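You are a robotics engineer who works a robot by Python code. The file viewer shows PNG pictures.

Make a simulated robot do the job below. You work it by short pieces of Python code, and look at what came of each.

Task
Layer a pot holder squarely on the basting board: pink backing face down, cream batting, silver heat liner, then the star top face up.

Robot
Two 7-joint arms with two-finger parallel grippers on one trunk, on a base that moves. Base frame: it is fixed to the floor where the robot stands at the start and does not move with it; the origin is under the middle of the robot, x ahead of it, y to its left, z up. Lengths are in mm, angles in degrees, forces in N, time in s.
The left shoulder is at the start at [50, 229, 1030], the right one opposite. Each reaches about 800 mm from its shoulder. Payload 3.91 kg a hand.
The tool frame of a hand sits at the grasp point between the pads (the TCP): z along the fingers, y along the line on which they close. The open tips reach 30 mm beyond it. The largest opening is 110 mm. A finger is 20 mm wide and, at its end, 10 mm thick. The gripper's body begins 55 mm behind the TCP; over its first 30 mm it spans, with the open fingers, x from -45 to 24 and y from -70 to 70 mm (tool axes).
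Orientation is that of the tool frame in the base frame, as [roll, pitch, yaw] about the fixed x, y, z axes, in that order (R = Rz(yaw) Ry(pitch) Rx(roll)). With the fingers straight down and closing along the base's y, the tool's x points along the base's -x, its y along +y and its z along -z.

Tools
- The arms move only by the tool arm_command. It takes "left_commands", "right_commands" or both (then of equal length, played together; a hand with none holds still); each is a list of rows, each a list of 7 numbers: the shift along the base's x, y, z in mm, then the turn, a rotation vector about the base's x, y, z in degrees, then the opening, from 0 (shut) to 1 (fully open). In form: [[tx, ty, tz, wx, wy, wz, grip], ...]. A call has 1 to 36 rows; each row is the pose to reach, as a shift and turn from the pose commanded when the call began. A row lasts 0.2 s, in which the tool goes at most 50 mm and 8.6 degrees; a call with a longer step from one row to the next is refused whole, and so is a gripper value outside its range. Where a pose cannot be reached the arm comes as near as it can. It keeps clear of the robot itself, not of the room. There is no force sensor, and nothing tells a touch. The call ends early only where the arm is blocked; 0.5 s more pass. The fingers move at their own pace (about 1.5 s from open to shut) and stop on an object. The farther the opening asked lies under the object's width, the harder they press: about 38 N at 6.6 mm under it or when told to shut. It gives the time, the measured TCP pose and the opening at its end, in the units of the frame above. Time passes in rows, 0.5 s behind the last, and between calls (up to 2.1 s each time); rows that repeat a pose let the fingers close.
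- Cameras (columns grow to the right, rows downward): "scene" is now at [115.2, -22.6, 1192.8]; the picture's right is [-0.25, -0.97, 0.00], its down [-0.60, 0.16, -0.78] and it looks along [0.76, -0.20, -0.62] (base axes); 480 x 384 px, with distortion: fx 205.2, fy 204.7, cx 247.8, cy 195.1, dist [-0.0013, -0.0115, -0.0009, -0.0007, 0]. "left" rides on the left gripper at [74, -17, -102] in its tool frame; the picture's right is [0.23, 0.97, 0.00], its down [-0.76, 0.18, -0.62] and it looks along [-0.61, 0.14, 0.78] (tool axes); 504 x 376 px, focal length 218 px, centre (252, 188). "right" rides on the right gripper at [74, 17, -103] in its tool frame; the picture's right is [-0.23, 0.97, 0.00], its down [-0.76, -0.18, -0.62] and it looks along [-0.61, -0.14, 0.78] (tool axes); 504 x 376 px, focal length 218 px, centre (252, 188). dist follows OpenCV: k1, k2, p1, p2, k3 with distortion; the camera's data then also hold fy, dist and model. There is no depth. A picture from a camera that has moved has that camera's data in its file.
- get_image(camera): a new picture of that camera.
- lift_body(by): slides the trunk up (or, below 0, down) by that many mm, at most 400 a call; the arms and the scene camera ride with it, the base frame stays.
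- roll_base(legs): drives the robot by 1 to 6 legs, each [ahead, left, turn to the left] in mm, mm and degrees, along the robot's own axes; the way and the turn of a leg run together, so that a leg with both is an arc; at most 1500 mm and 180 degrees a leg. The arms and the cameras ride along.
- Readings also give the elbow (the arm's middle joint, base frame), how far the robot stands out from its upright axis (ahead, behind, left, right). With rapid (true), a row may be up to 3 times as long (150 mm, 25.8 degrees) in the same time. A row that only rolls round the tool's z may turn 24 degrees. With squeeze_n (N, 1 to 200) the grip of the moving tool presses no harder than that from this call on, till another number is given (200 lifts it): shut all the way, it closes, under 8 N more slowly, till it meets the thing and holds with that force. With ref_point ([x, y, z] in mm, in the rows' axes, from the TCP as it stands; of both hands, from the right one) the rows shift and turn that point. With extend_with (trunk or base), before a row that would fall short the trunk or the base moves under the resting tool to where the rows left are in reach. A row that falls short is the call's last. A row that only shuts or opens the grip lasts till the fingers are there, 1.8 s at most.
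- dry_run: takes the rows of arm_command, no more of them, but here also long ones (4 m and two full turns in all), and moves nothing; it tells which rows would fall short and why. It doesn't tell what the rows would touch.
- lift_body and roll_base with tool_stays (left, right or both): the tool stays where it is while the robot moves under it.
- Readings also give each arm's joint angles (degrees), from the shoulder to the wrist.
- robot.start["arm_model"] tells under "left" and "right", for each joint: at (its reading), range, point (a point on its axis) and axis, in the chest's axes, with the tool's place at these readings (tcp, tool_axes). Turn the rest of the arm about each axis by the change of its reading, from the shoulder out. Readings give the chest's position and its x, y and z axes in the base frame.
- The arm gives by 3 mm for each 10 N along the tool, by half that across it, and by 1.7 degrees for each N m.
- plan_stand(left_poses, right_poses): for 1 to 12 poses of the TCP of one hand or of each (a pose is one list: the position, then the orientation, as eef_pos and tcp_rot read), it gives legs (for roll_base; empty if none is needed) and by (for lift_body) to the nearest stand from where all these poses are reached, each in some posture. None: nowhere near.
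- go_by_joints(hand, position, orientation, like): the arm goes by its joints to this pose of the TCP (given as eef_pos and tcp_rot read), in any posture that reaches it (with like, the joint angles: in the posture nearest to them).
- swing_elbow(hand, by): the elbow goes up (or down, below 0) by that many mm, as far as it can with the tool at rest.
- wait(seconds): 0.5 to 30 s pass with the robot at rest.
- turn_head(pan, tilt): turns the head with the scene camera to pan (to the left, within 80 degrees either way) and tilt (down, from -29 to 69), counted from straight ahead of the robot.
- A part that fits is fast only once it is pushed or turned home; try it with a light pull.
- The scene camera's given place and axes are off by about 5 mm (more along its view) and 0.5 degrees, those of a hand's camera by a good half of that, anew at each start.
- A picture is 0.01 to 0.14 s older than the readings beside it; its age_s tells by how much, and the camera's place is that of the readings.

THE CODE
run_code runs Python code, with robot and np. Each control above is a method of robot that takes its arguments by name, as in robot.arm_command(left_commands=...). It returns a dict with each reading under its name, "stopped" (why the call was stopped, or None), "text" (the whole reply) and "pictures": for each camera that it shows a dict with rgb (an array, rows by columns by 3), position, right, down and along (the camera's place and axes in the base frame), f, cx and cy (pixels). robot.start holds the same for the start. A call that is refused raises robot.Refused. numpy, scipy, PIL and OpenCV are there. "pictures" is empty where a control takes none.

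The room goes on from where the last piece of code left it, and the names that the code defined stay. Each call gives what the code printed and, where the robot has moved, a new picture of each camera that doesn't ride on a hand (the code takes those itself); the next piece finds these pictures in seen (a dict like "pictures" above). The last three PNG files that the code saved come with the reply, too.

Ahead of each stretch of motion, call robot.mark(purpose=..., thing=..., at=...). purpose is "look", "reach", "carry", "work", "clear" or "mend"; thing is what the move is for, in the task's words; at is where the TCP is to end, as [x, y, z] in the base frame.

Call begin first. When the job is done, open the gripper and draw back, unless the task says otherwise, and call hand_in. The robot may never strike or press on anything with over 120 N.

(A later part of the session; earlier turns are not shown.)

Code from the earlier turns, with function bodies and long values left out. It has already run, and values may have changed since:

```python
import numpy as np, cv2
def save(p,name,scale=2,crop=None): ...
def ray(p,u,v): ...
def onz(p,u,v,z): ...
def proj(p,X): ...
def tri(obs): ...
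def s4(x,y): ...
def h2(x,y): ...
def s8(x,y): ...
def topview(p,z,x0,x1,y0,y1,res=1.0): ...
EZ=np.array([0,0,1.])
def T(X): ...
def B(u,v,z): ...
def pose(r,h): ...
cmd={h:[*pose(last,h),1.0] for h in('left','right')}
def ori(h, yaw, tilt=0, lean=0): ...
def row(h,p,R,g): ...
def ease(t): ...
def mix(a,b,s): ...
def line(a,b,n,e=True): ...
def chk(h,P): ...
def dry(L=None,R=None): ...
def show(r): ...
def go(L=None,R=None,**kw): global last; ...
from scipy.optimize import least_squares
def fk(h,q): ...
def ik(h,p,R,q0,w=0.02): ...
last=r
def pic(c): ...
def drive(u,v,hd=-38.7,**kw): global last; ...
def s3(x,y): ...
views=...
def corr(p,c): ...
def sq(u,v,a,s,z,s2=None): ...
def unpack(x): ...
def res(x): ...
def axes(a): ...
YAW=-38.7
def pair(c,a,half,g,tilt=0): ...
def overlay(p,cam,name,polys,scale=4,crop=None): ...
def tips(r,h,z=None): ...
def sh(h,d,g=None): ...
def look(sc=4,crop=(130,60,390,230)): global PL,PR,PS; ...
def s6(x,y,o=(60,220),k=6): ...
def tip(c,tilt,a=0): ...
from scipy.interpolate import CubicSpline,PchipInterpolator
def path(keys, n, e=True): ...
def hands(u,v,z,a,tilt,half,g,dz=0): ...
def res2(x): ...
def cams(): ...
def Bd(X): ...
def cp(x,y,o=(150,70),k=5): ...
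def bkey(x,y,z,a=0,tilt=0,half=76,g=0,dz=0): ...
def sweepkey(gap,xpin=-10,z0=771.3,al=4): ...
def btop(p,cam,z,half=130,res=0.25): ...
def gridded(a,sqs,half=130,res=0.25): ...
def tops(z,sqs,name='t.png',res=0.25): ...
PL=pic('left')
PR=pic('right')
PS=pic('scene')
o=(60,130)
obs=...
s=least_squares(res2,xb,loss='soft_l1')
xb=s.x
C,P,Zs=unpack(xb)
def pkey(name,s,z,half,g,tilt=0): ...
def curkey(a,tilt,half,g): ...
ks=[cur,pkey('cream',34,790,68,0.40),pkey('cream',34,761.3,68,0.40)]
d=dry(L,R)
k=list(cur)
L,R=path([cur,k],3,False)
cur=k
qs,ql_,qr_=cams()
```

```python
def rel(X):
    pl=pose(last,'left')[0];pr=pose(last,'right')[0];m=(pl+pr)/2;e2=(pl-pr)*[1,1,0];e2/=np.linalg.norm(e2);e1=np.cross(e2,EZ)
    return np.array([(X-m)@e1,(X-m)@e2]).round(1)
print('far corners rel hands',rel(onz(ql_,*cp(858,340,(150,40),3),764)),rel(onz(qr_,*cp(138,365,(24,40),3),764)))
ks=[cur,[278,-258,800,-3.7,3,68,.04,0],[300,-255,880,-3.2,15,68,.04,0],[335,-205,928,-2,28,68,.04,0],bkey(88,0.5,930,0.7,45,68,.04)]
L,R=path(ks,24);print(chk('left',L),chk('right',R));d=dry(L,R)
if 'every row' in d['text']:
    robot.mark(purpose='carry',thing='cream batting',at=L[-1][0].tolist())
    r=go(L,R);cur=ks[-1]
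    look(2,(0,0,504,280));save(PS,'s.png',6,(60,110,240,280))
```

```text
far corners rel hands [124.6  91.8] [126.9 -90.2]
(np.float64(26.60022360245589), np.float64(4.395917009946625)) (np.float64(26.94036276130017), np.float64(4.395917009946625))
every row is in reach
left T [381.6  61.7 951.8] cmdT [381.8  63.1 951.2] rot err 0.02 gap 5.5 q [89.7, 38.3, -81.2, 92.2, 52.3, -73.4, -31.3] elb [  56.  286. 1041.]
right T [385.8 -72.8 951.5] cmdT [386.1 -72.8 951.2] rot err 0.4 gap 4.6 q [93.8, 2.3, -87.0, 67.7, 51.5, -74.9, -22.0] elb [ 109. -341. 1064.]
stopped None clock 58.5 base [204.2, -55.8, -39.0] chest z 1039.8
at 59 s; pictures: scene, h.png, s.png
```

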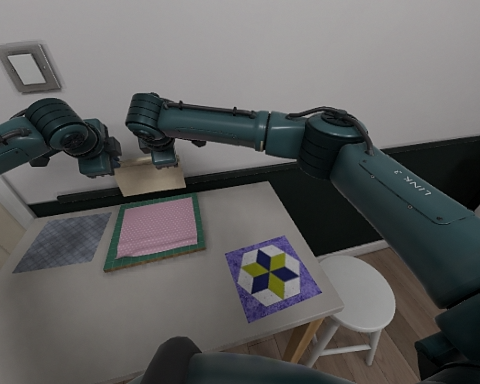

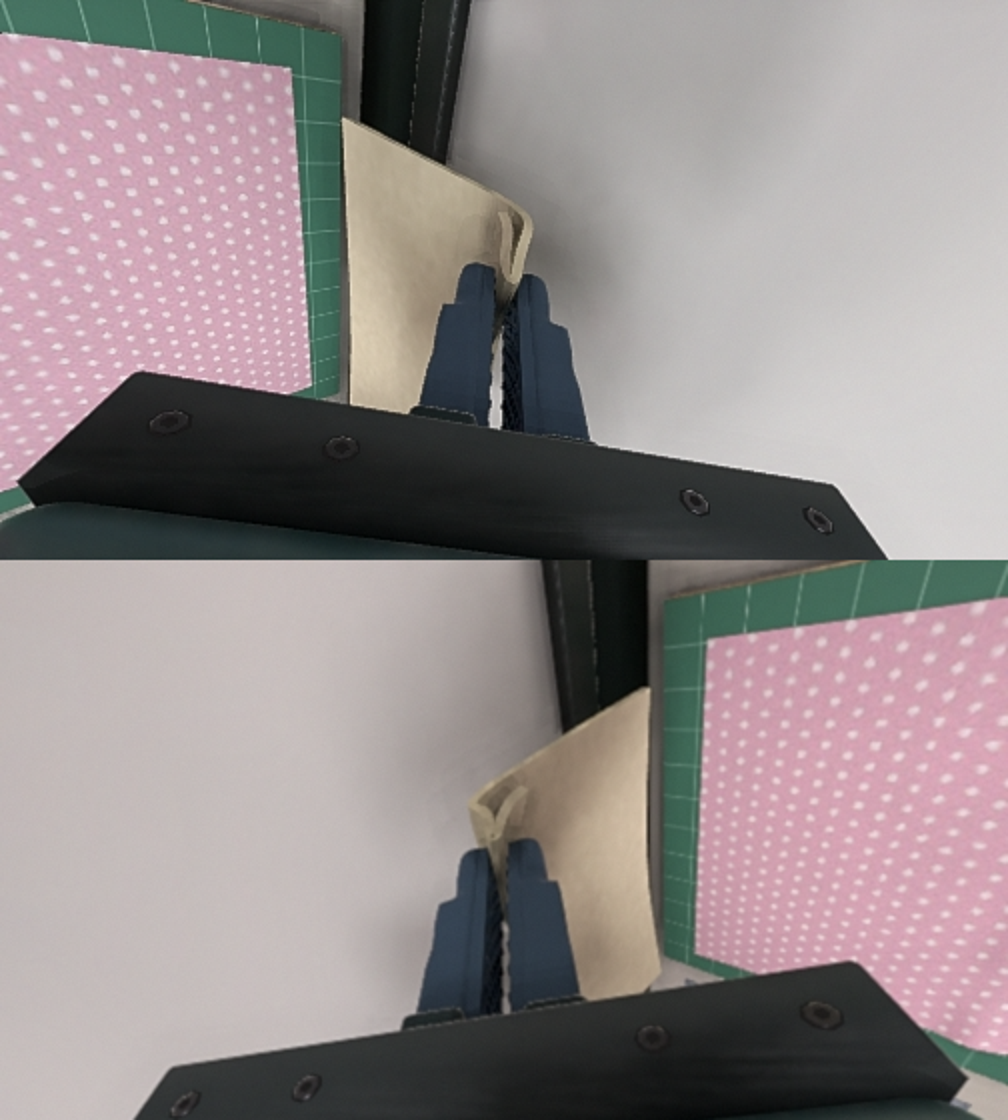

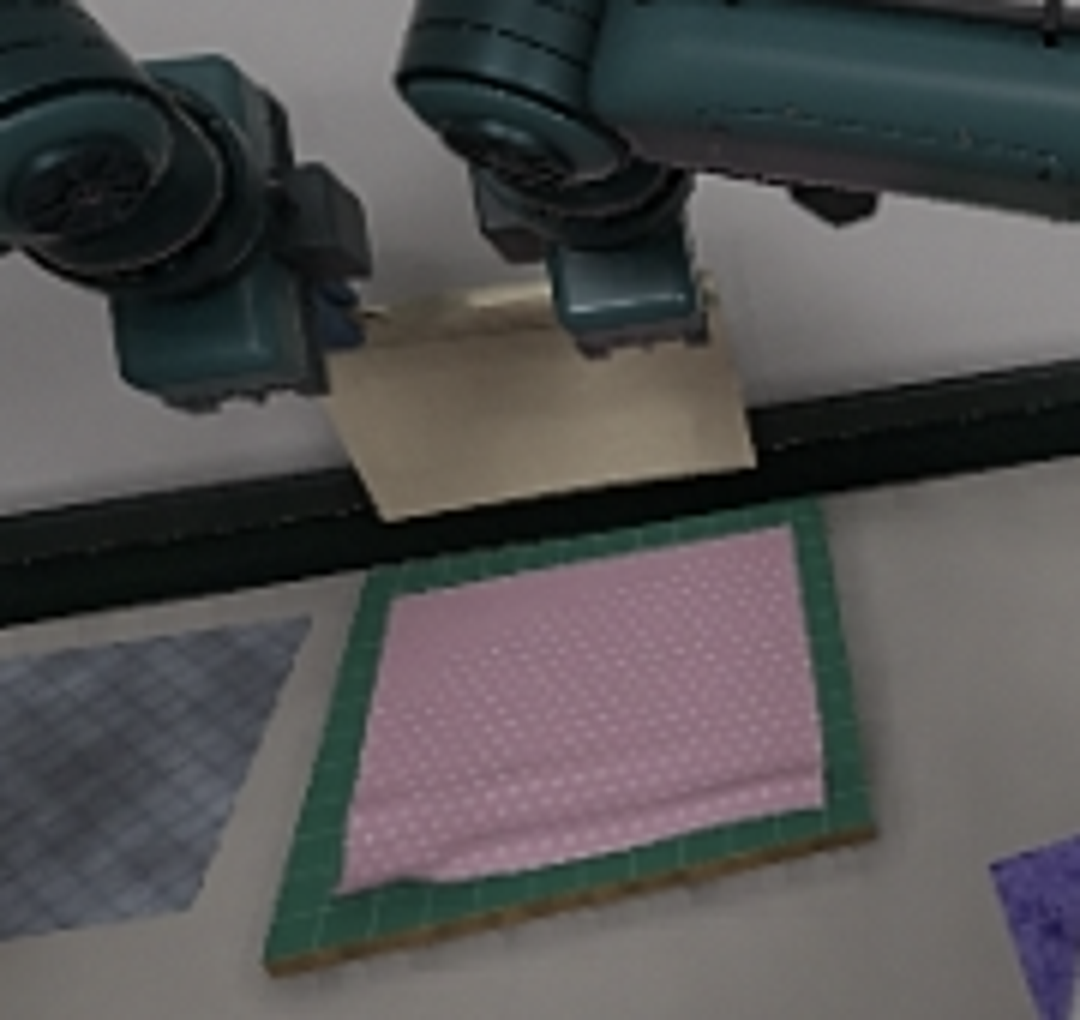

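```python
qs,ql_,qr_=cams();o=(60,110)
X,e=tri([(qs,*s6(386,523,o)),(ql_,*h2(342,118)),(qr_,*h2(662,973-560))]);print(Bd(X).round(1),np.round(e,1))
X,e=tri([(qs,*s6(757,466,o)),(qr_,*h2(649,686-560))]);print(Bd(X).round(1),np.round(e,1))
print('pink',[Bd(x)[:2].round(1) for x in (onz(ql_,*h2(291,68),772.8),onz(qr_,*h2(708,640-560),772.8),onz(qs,*s6(392,600,o),772.8),onz(qs,*s6(790,524,o),772.8),onz(qs,*s6(825,807,o),772.8),onz(qs,*s6(334,897,o),772.8))])
print('board',[Bd(x)[:2].round(1) for x in (onz(ql_,*h2(342,37),771.8),onz(qr_,*h2(664,601-560),771.8))])
print([Bd(np.mean(tips(last,h),(0,1))).round(1) for h in('left','right')])
```

```text
[ 94.8  90.7 813.9] [2.6 2.  1.2]
[103.4 -88.8 808.8] [0.7 0.7]
pink [array([ 90.7, 102. ]), array([ 93.6, -98.3]), array([ 89.6, 100.8]), array([ 95.5, -98.7]), array([-103.5,  -98.3]), array([-94.,  95.])]
board [array([116.6, 118. ]), array([ 116.4, -116.2])]
[array([ 86.9,  67.1, 930.6]), array([ 88.5, -67.4, 930.2])]
at 59 s; pictures: none, as the robot has not moved
```

```python
xe=87.5
def lay(d,h,tilt,y=0.5,a=1.0,half=68,g=.04,z0=775): return bkey(xe-d,y,z0+h,a,tilt,half,g)
ks=[cur,lay(10,124,43),lay(28,108,39),lay(58,85,30),lay(85,60,19),lay(106,35,8,y=0)]
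L,R=path(ks,14);print(chk('left',L),chk('right',R));d=dry(L,R)
if 'every row' in d['text']:
    robot.mark(purpose='carry',thing='cream batting',at=L[-1][0].tolist())
    r=go(L,R);cur=ks[-1]
    look(4,(110,50,400,220))
    tops(775,[(0,0,235,(255,255,0)),(-5.5,0.5,183,(255,0,0))])
```

```text
(np.float64(15.428067839255457), np.float64(4.795266688078434)) (np.float64(15.428067839255457), np.float64(4.795266688078434))
every row is in reach
left T [292.7  59.8 839.6] cmdT [292.   61.1 839.7] rot err 0.22 gap 5.5 q [83.7, 36.5, -83.3, 87.6, 78.4, -88.0, -37.3] elb [  61.  279. 1019.]
right T [296.8 -75.8 839.5] cmdT [297.  -74.8 839.7] rot err 0.16 gap 6.1 q [84.4, 0.3, -83.6, 62.2, 75.3, -88.8, -31.0] elb [ 110. -330. 1013.]
stopped None clock 65.1 base [204.2, -55.8, -39.0] chest z 1042.4
at 65 s; pictures: scene, h.png, t.png
```

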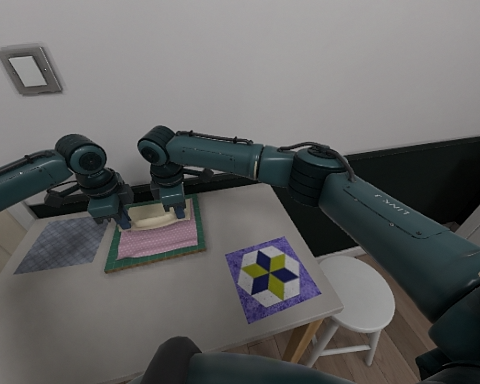

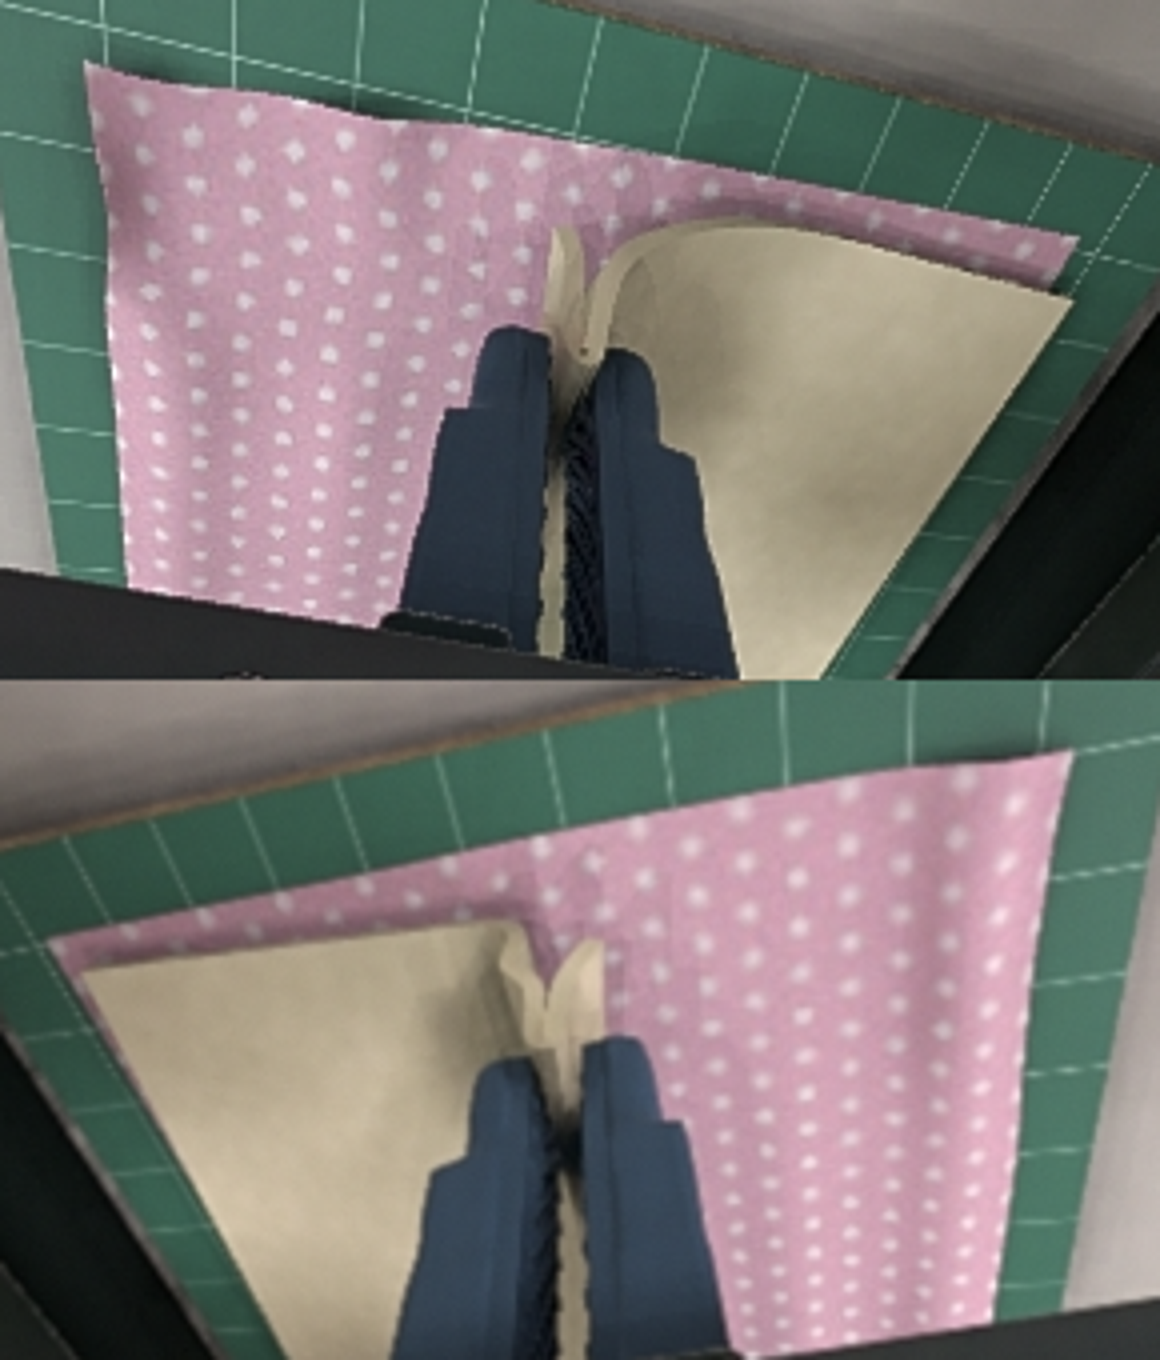

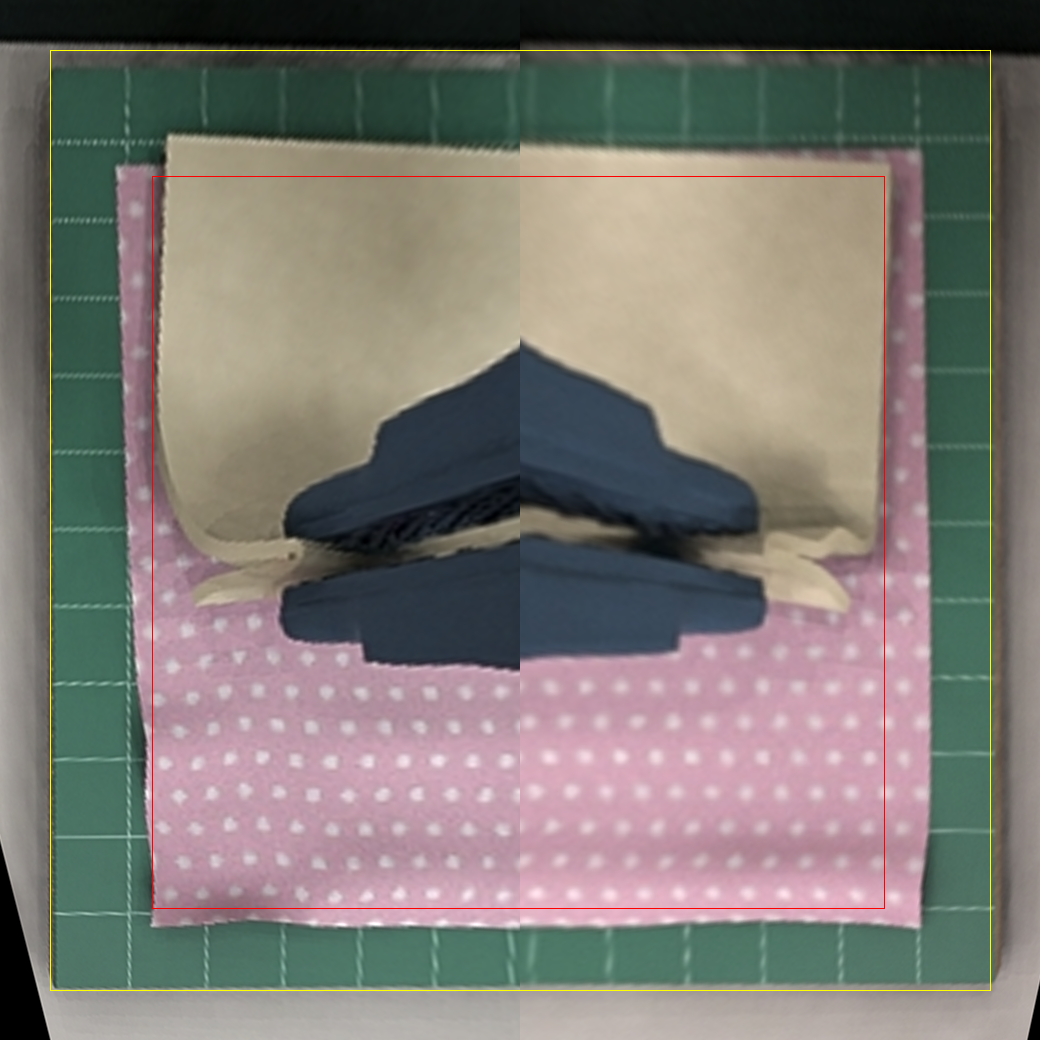

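```python
ks=[cur,lay(114,24,-1,y=0,a=1.9),lay(120,15,-9,y=0,a=2.4)]
L,R=path(ks,6);print(chk('left',L),chk('right',R));d=dry(L,R)
if 'every row' in d['text']:
    r=go(L,R);cur=ks[-1]
    look(4,(110,50,400,220))
    tops(775,[(0,0,235,(255,255,0)),(-5.5,0.5,183,(255,0,0))])
```

```text
(np.float64(5.129242420377246), np.float64(4.138316514386863)) (np.float64(4.913082472453536), np.float64(4.138316514386863))
every row is in reach
left T [285.4  58.9 819.6] cmdT [285.2  61.2 819.6] rot err 0.4 gap 5.5 q [81.8, 29.7, -82.6, 71.8, 88.7, -97.2, -44.5] elb [  77.  246. 1007.]
right T [292.2 -74.4 819.3] cmdT [293.5 -74.6 819.6] rot err 0.31 gap 4.1 q [82.9, -10.2, -80.8, 36.6, 83.4, -97.2, -47.1] elb [ 100. -275. 1010.]
stopped None clock 67.5 base [204.2, -55.8, -39.0] chest z 1042.4
at 67 s; pictures: scene, h.png, t.png
```

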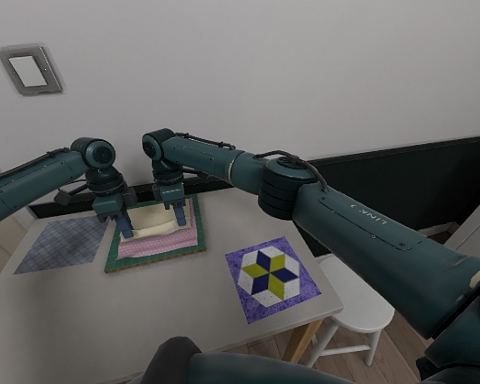

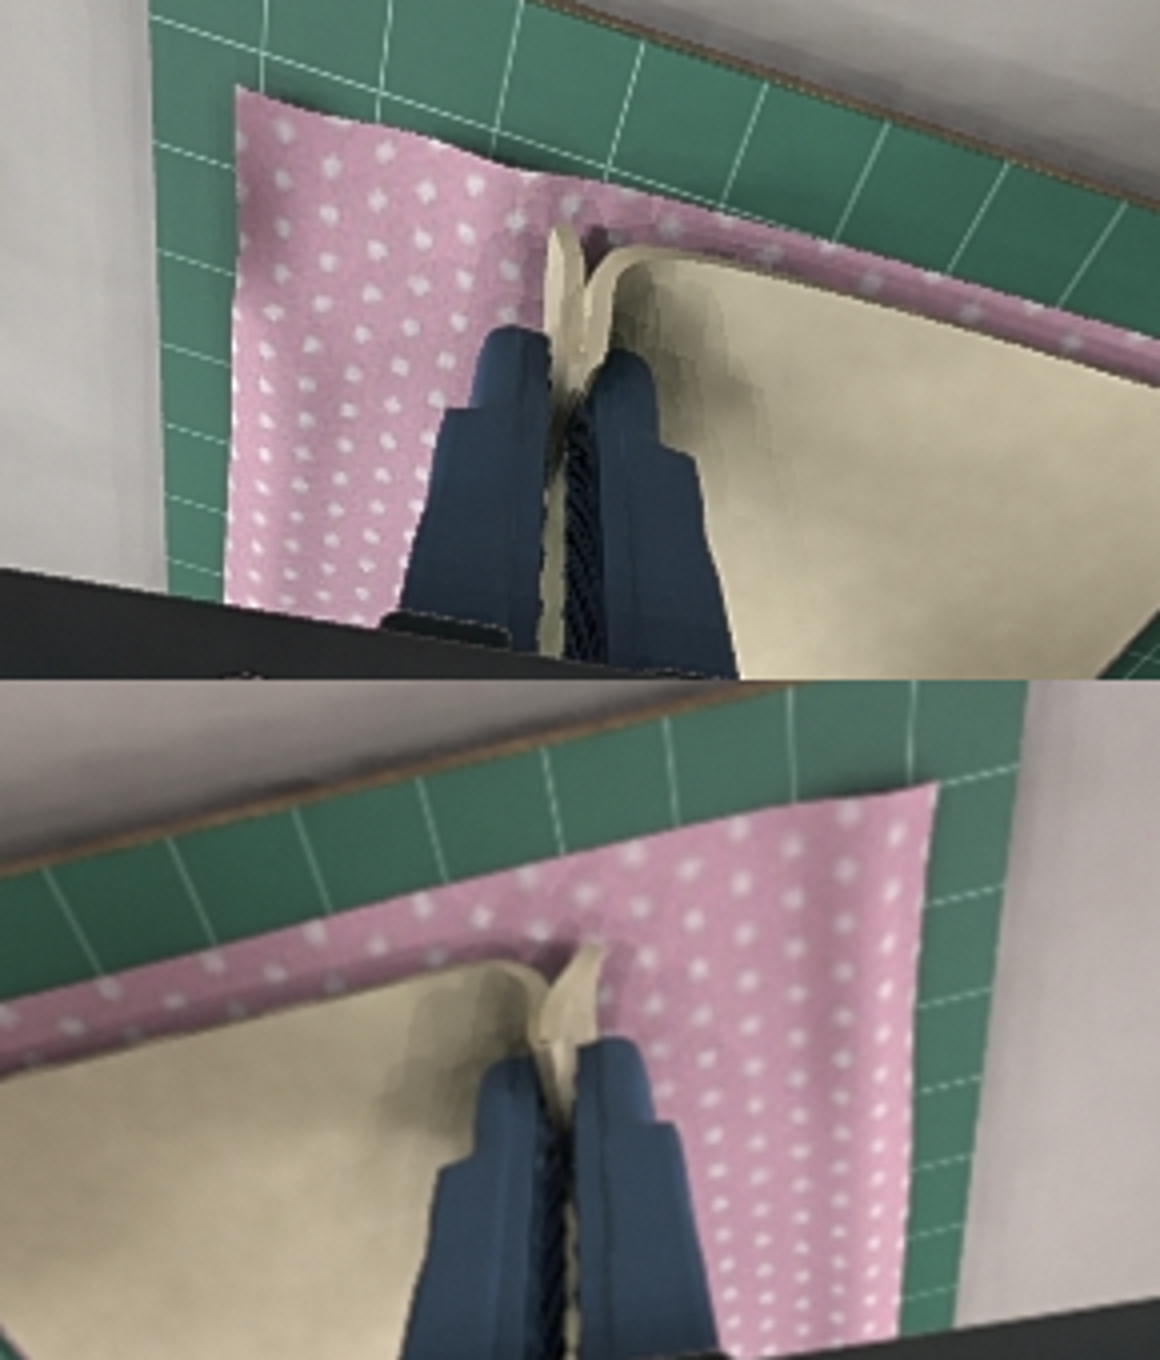

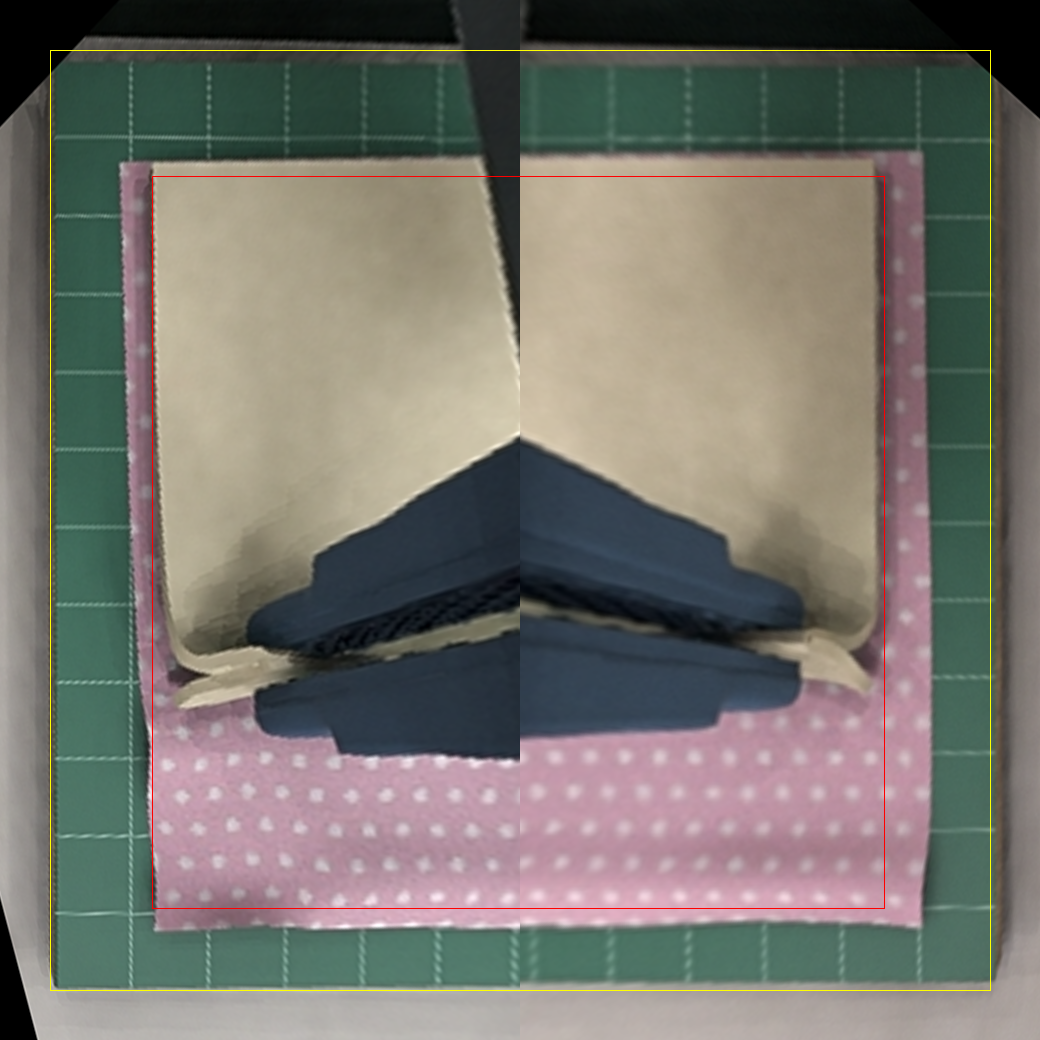

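```python
ks=[cur,lay(125.5,13,-11,y=-1,a=2.3),lay(124.5,6,-11,y=-1,a=2.3),lay(127.5,3,-6,y=-1,a=2.3)]
L,R=path(ks,6);print(chk('left',L),chk('right',R));d=dry(L,R)
if 'every row' in d['text']:
    r=go(L,R);cur=ks[-1]
    look(7,(185,80,330,180))
    tops(776.5,[(0,0,235,(255,255,0)),(-5.5,0.5,183,(255,0,0))])
```

```text
(np.float64(6.031326922211729), np.float64(2.6726272137719054)) (np.float64(6.030943567155728), np.float64(2.6726272137719054))
every row is in reach
left T [275.8  58.2 809.5] cmdT [276.3  60.  807.8] rot err 0.22 gap 5.5 q [80.3, 32.1, -82.7, 77.6, 86.1, -94.1, -41.4] elb [  69.  256. 1001.]
right T [284.1 -75.8 808.4] cmdT [284.3 -75.8 807.8] rot err 0.23 gap 5.9 q [80.9, -5.6, -81.1, 47.0, 81.4, -94.8, -41.6] elb [ 104. -300.  996.]
stopped None clock 69.7 base [204.2, -55.8, -39.0] chest z 1042.4
at 70 s; pictures: scene, h.png, t.png
```

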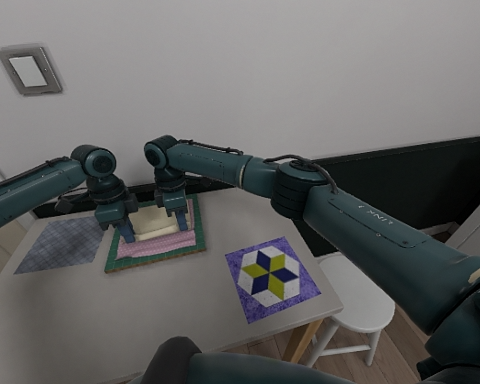

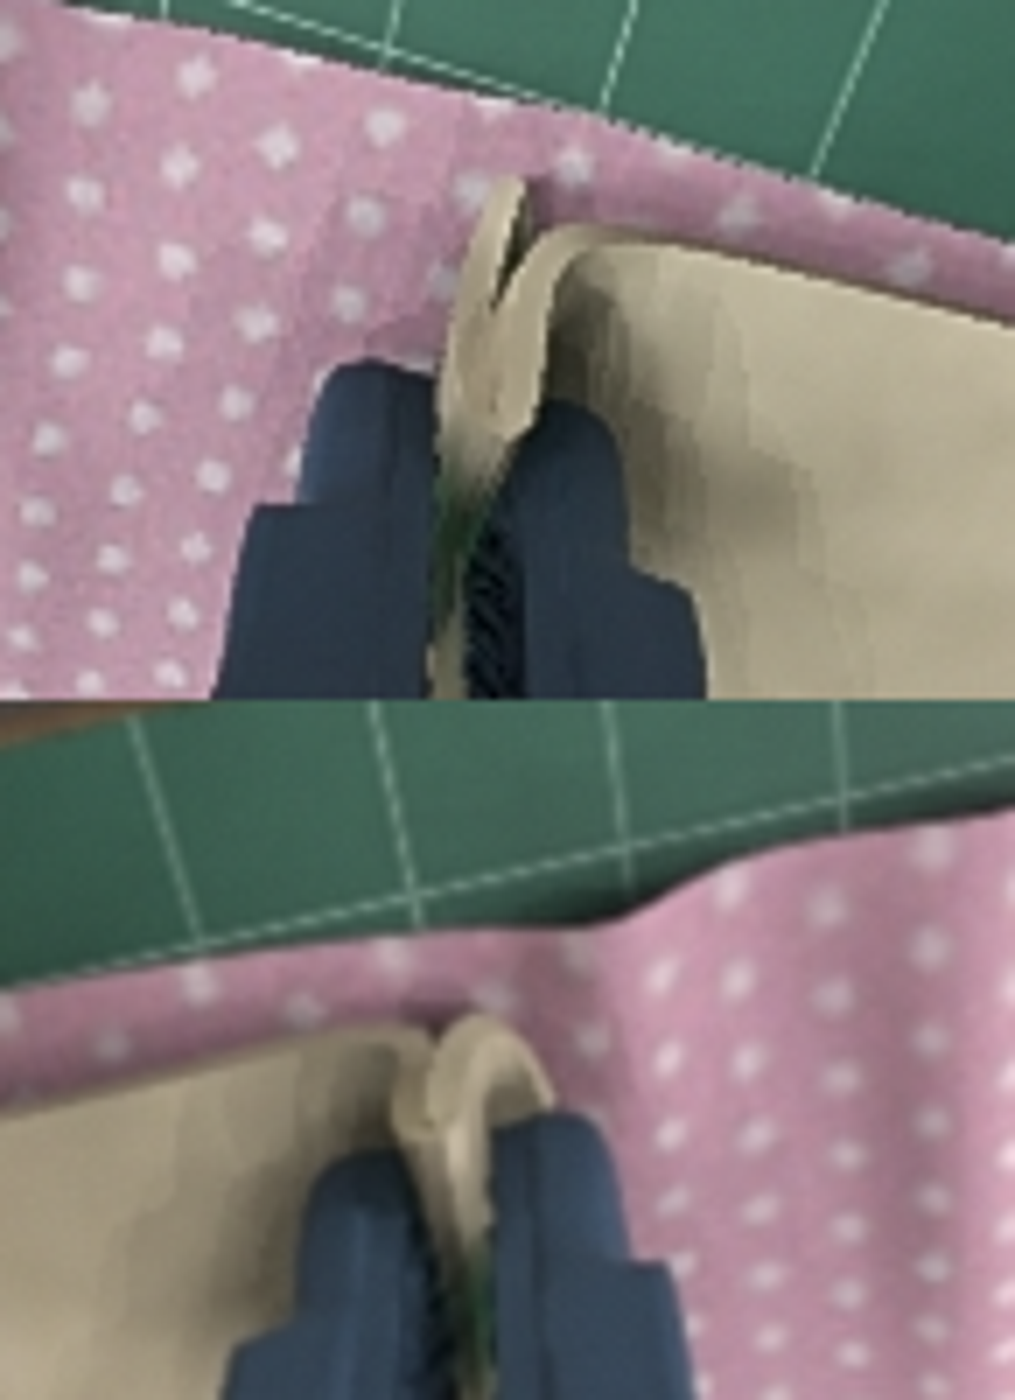

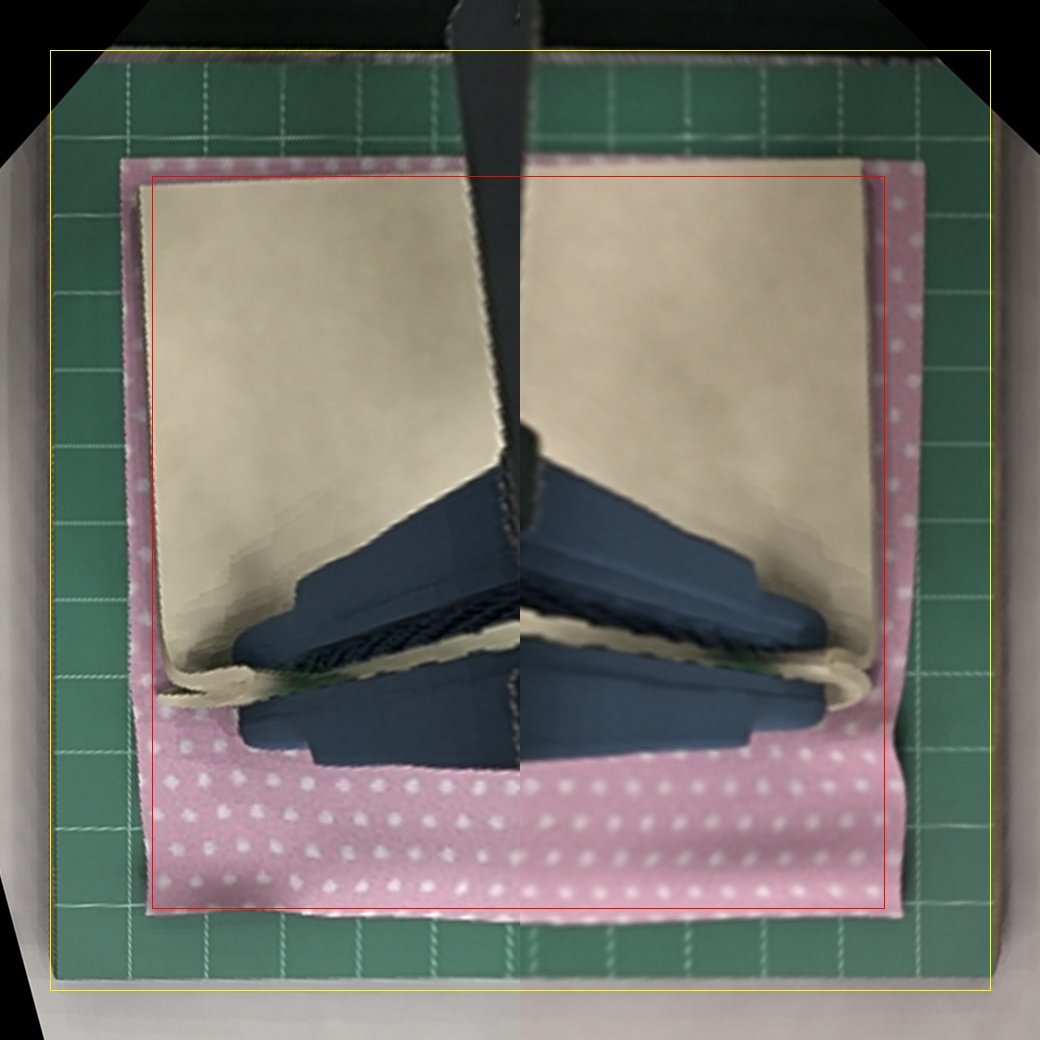

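```python
ks=[cur,lay(124,14,-8,y=-1.5,a=1.8),lay(118.5,26,-8,y=-1.5,a=1.5)]
L,R=path(ks,4)
k=lay(118.5+19,26+3,-8,y=-1.5,a=1.5,g=0.40)
L2_,_=path([ks[-1],k],4,False)
L+=L2_;R+=[R[-1]]*4
d=dry(L,R)
if 'every row' in d['text']:
    robot.mark(purpose='mend',thing='cream batting',at=L[-1][0].tolist())
    r=go(L,R);cur=ks[-1];kopen=k
    look(5,(150,70,360,200))
    save(PS,'s.png',8,(95,175,225,280))
    tops(776.5,[(0,0,235,(255,255,0)),(-5.5,0.5,183,(255,0,0))])
```

```text
every row is in reach
left T [267.9  58.2 835.3] cmdT [268.3  59.3 833.7] rot err 0.32 gap 43.5 q [83.8, 32.5, -83.2, 78.5, 90.3, -97.8, -41.0] elb [  74.  259. 1011.]
right T [294.9 -75.9 829.1] cmdT [293.4 -76.2 830.7] rot err 0.21 gap 5.8 q [83.5, -8.8, -79.3, 39.3, 82.8, -97.9, -44.8] elb [ 102. -285. 1010.]
stopped None clock 72.4 base [204.2, -55.8, -39.0] chest z 1041.2
at 72 s; pictures: scene, h.png, s.png, t.png
```

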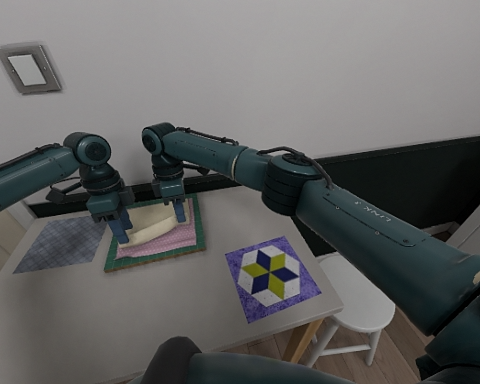

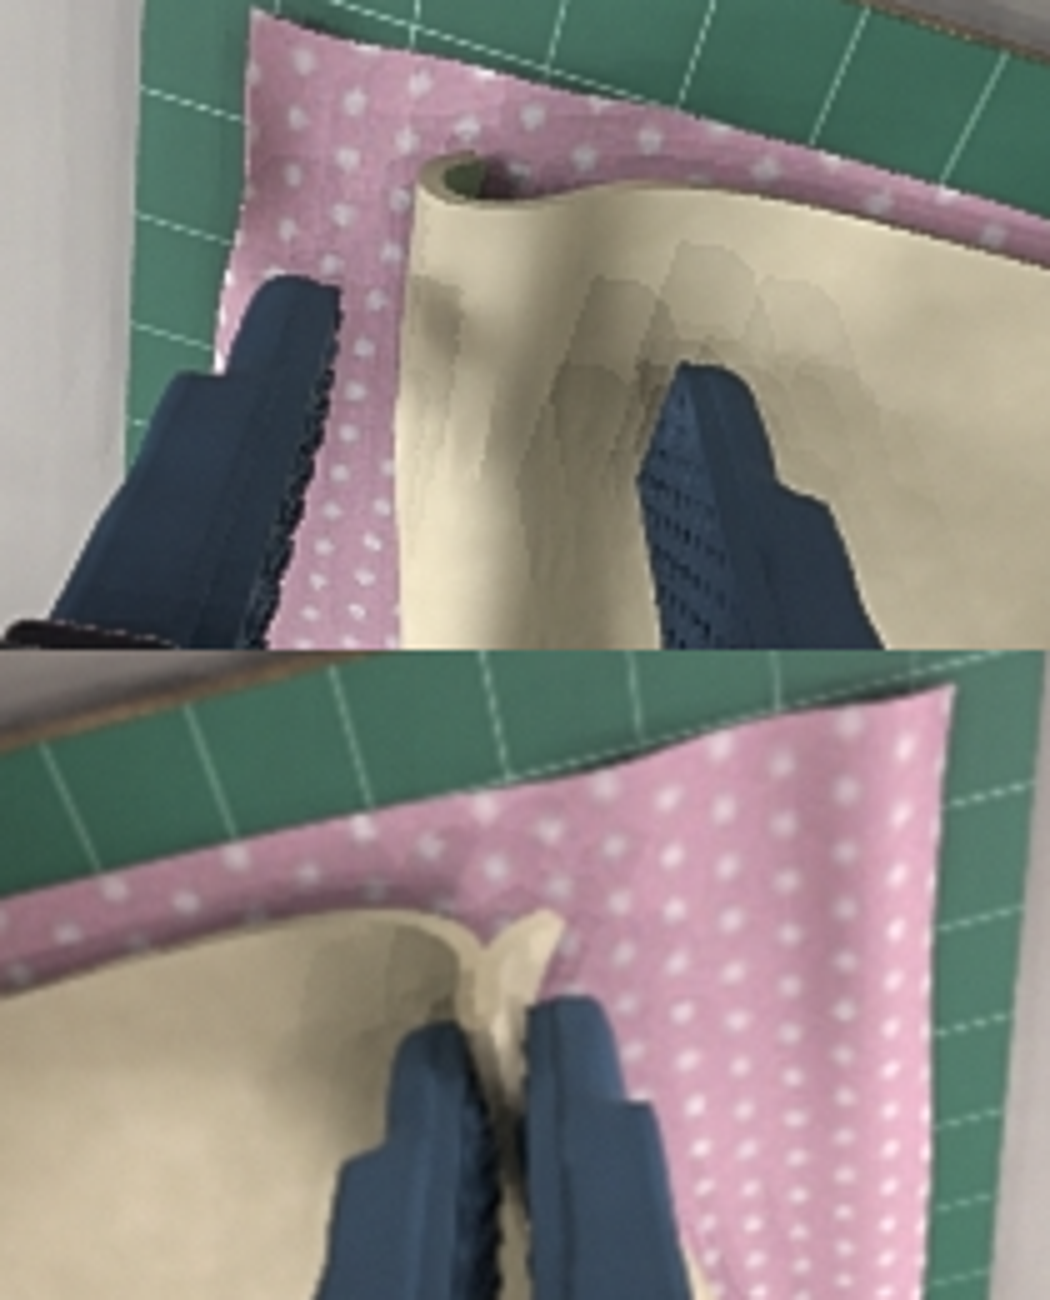

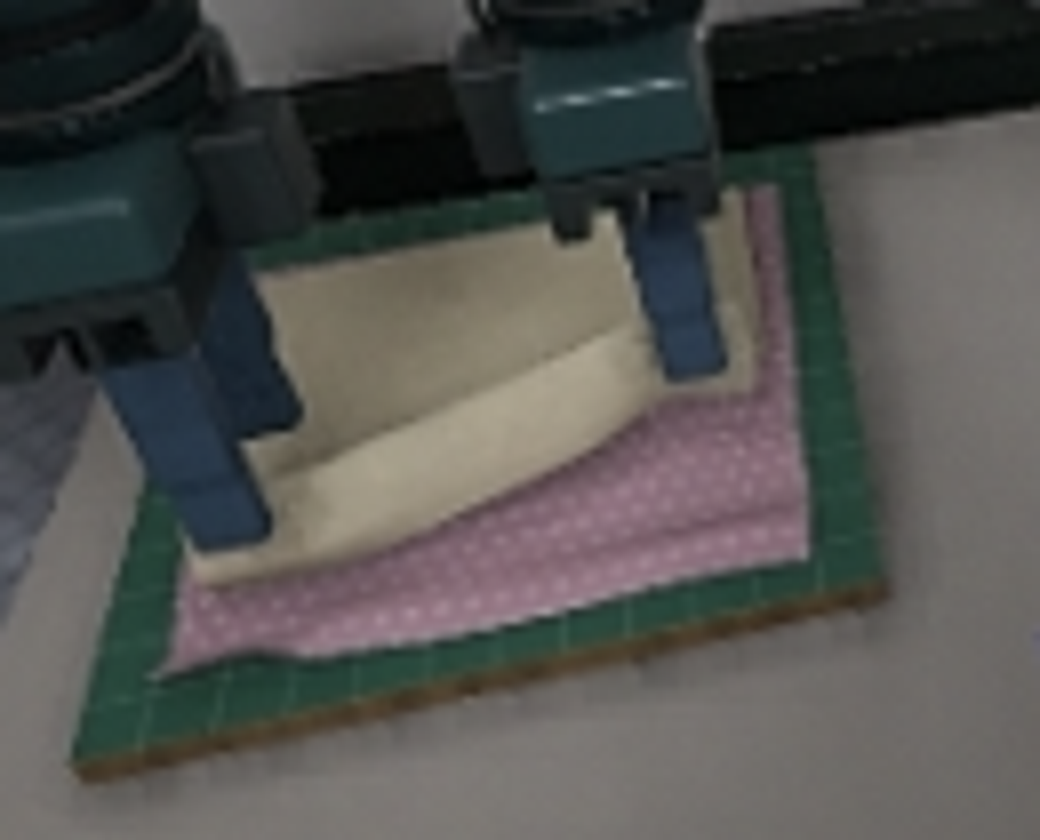

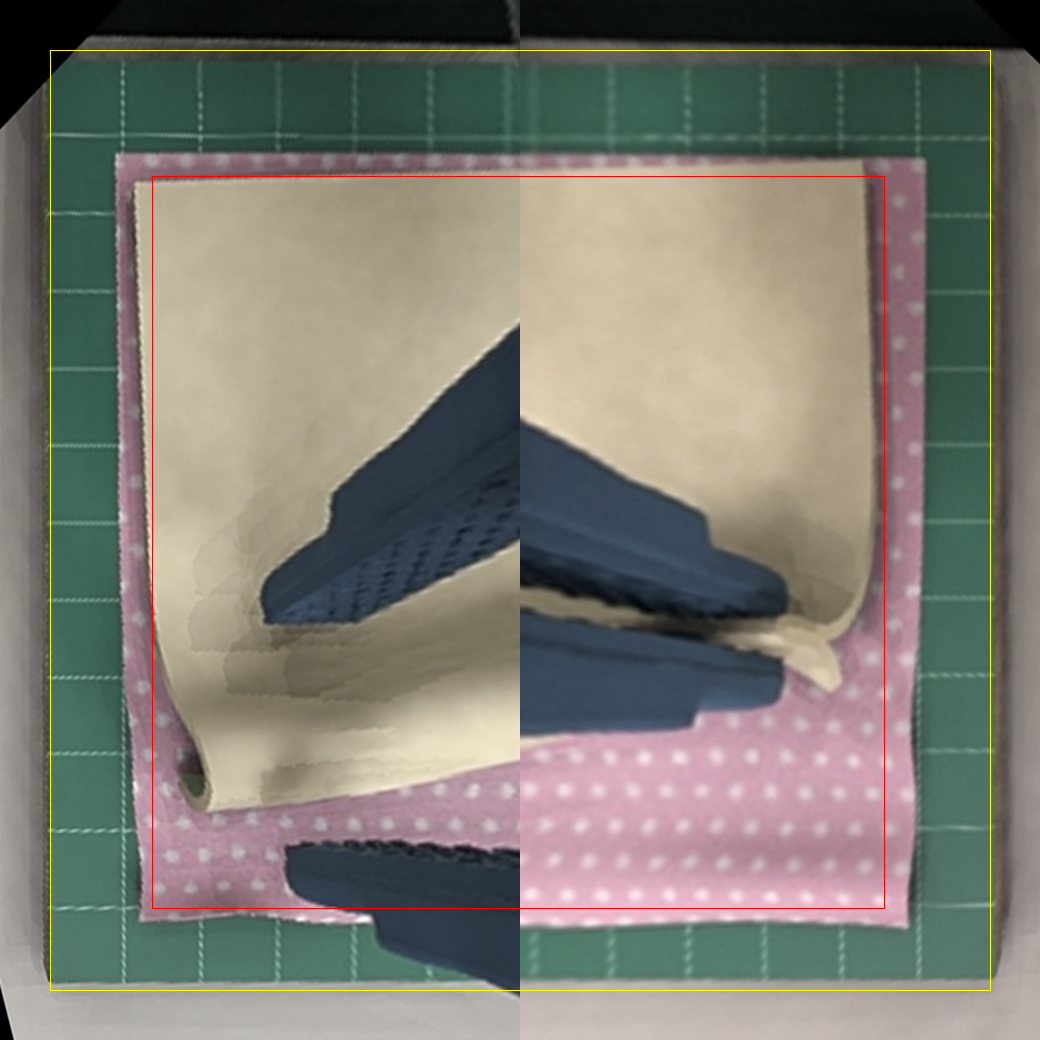

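```python
def hk(h,xpin,gap,zfar,tilt,y,a=1.2):
    u,v,ab,_=P['board'];e1,e2=axes(ab);f1,f2=axes(ab+a);t=np.radians(tilt)
    cl=f1*np.cos(t)+EZ*np.sin(t);dn=f1*np.sin(t)-EZ*np.cos(t)
    p=B(u,v,zfar)+xpin*e1+y*e2-cl*gap/2-30*dn
    return (p,ori(h,YAW+ab+a,tilt),gap/110)
def hpath(h,keys,n,e=True,ts=None):
    K=np.array(keys,float)
    d=np.r_[0,np.cumsum(np.linalg.norm(np.diff(K,axis=0)*[1,.5,1,1,1,1][:K.shape[1]],axis=1)+1e-6)] if ts is None else np.array(ts,float)
    f=PchipInterpolator(d/d[-1],K)
    return [hk(h,*f(ease(i/n) if e else i/n)) for i in range(1,n+1)]
def hnow(h,tilt,a):
    p,R,g=cmd[h];gap=g*110;s=1 if h=='left' else -1
    X=Bd(p+R.apply([0,s*gap/2,30]));return [X[0],gap,X[2],tilt,X[1],a]
kl=hnow('left',-8,1.5);kr=hnow('right',-8,1.5);print(np.round(kl,1),np.round(kr,1))
yl,yr=kl[4],kr[4]
KL=[kl,[-31,44,779,-6,yl,1.2],[-31,17,780.5,-6,yl,1.2]]
KR=[kr,[-39.3,4.4,787,-8,yr,1.2],[-39.3,4.4,780,-5,yr,1.2]]
L=hpath('left',KL,9,ts=[0,1,2]);R=hpath('right',KR,9,ts=[0,1,2])
d=dry(L,R)
if 'every row' in d['text']:
    robot.mark(purpose='mend',thing='cream batting',at=L[-1][0].tolist())
    r=go(L,R);kl=KL[-1];kr=KR[-1]
    look(6,(170,75,340,190))
    save(PS,'s.png',8,(95,175,225,280))
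    tops(776.5,[(0,0,235,(255,255,0)),(-5.5,0.5,183,(255,0,0))])
```

```text
[-30.   44.  800.9  -8.   67.    1.5] [-27.    4.4 800.7  -8.  -69.4   1.5]
every row is in reach
left T [279.2  58.7 812.3] cmdT [279.6  59.9 811.2] rot err 0.34 gap 16.0 q [81.4, 31.9, -83.8, 77.0, 86.9, -94.0, -42.9] elb [  72.  256. 1007.]
right T [280.5 -77.7 810.6] cmdT [279.6 -76.5 810.1] rot err 0.28 gap 4.3 q [81.2, -4.0, -82.2, 50.7, 81.8, -94.3, -38.2] elb [ 103. -309.  998.]
stopped None clock 75.4 base [204.2, -55.8, -39.0] chest z 1043.6
at 76 s; pictures: scene, h.png, s.png, t.png
```

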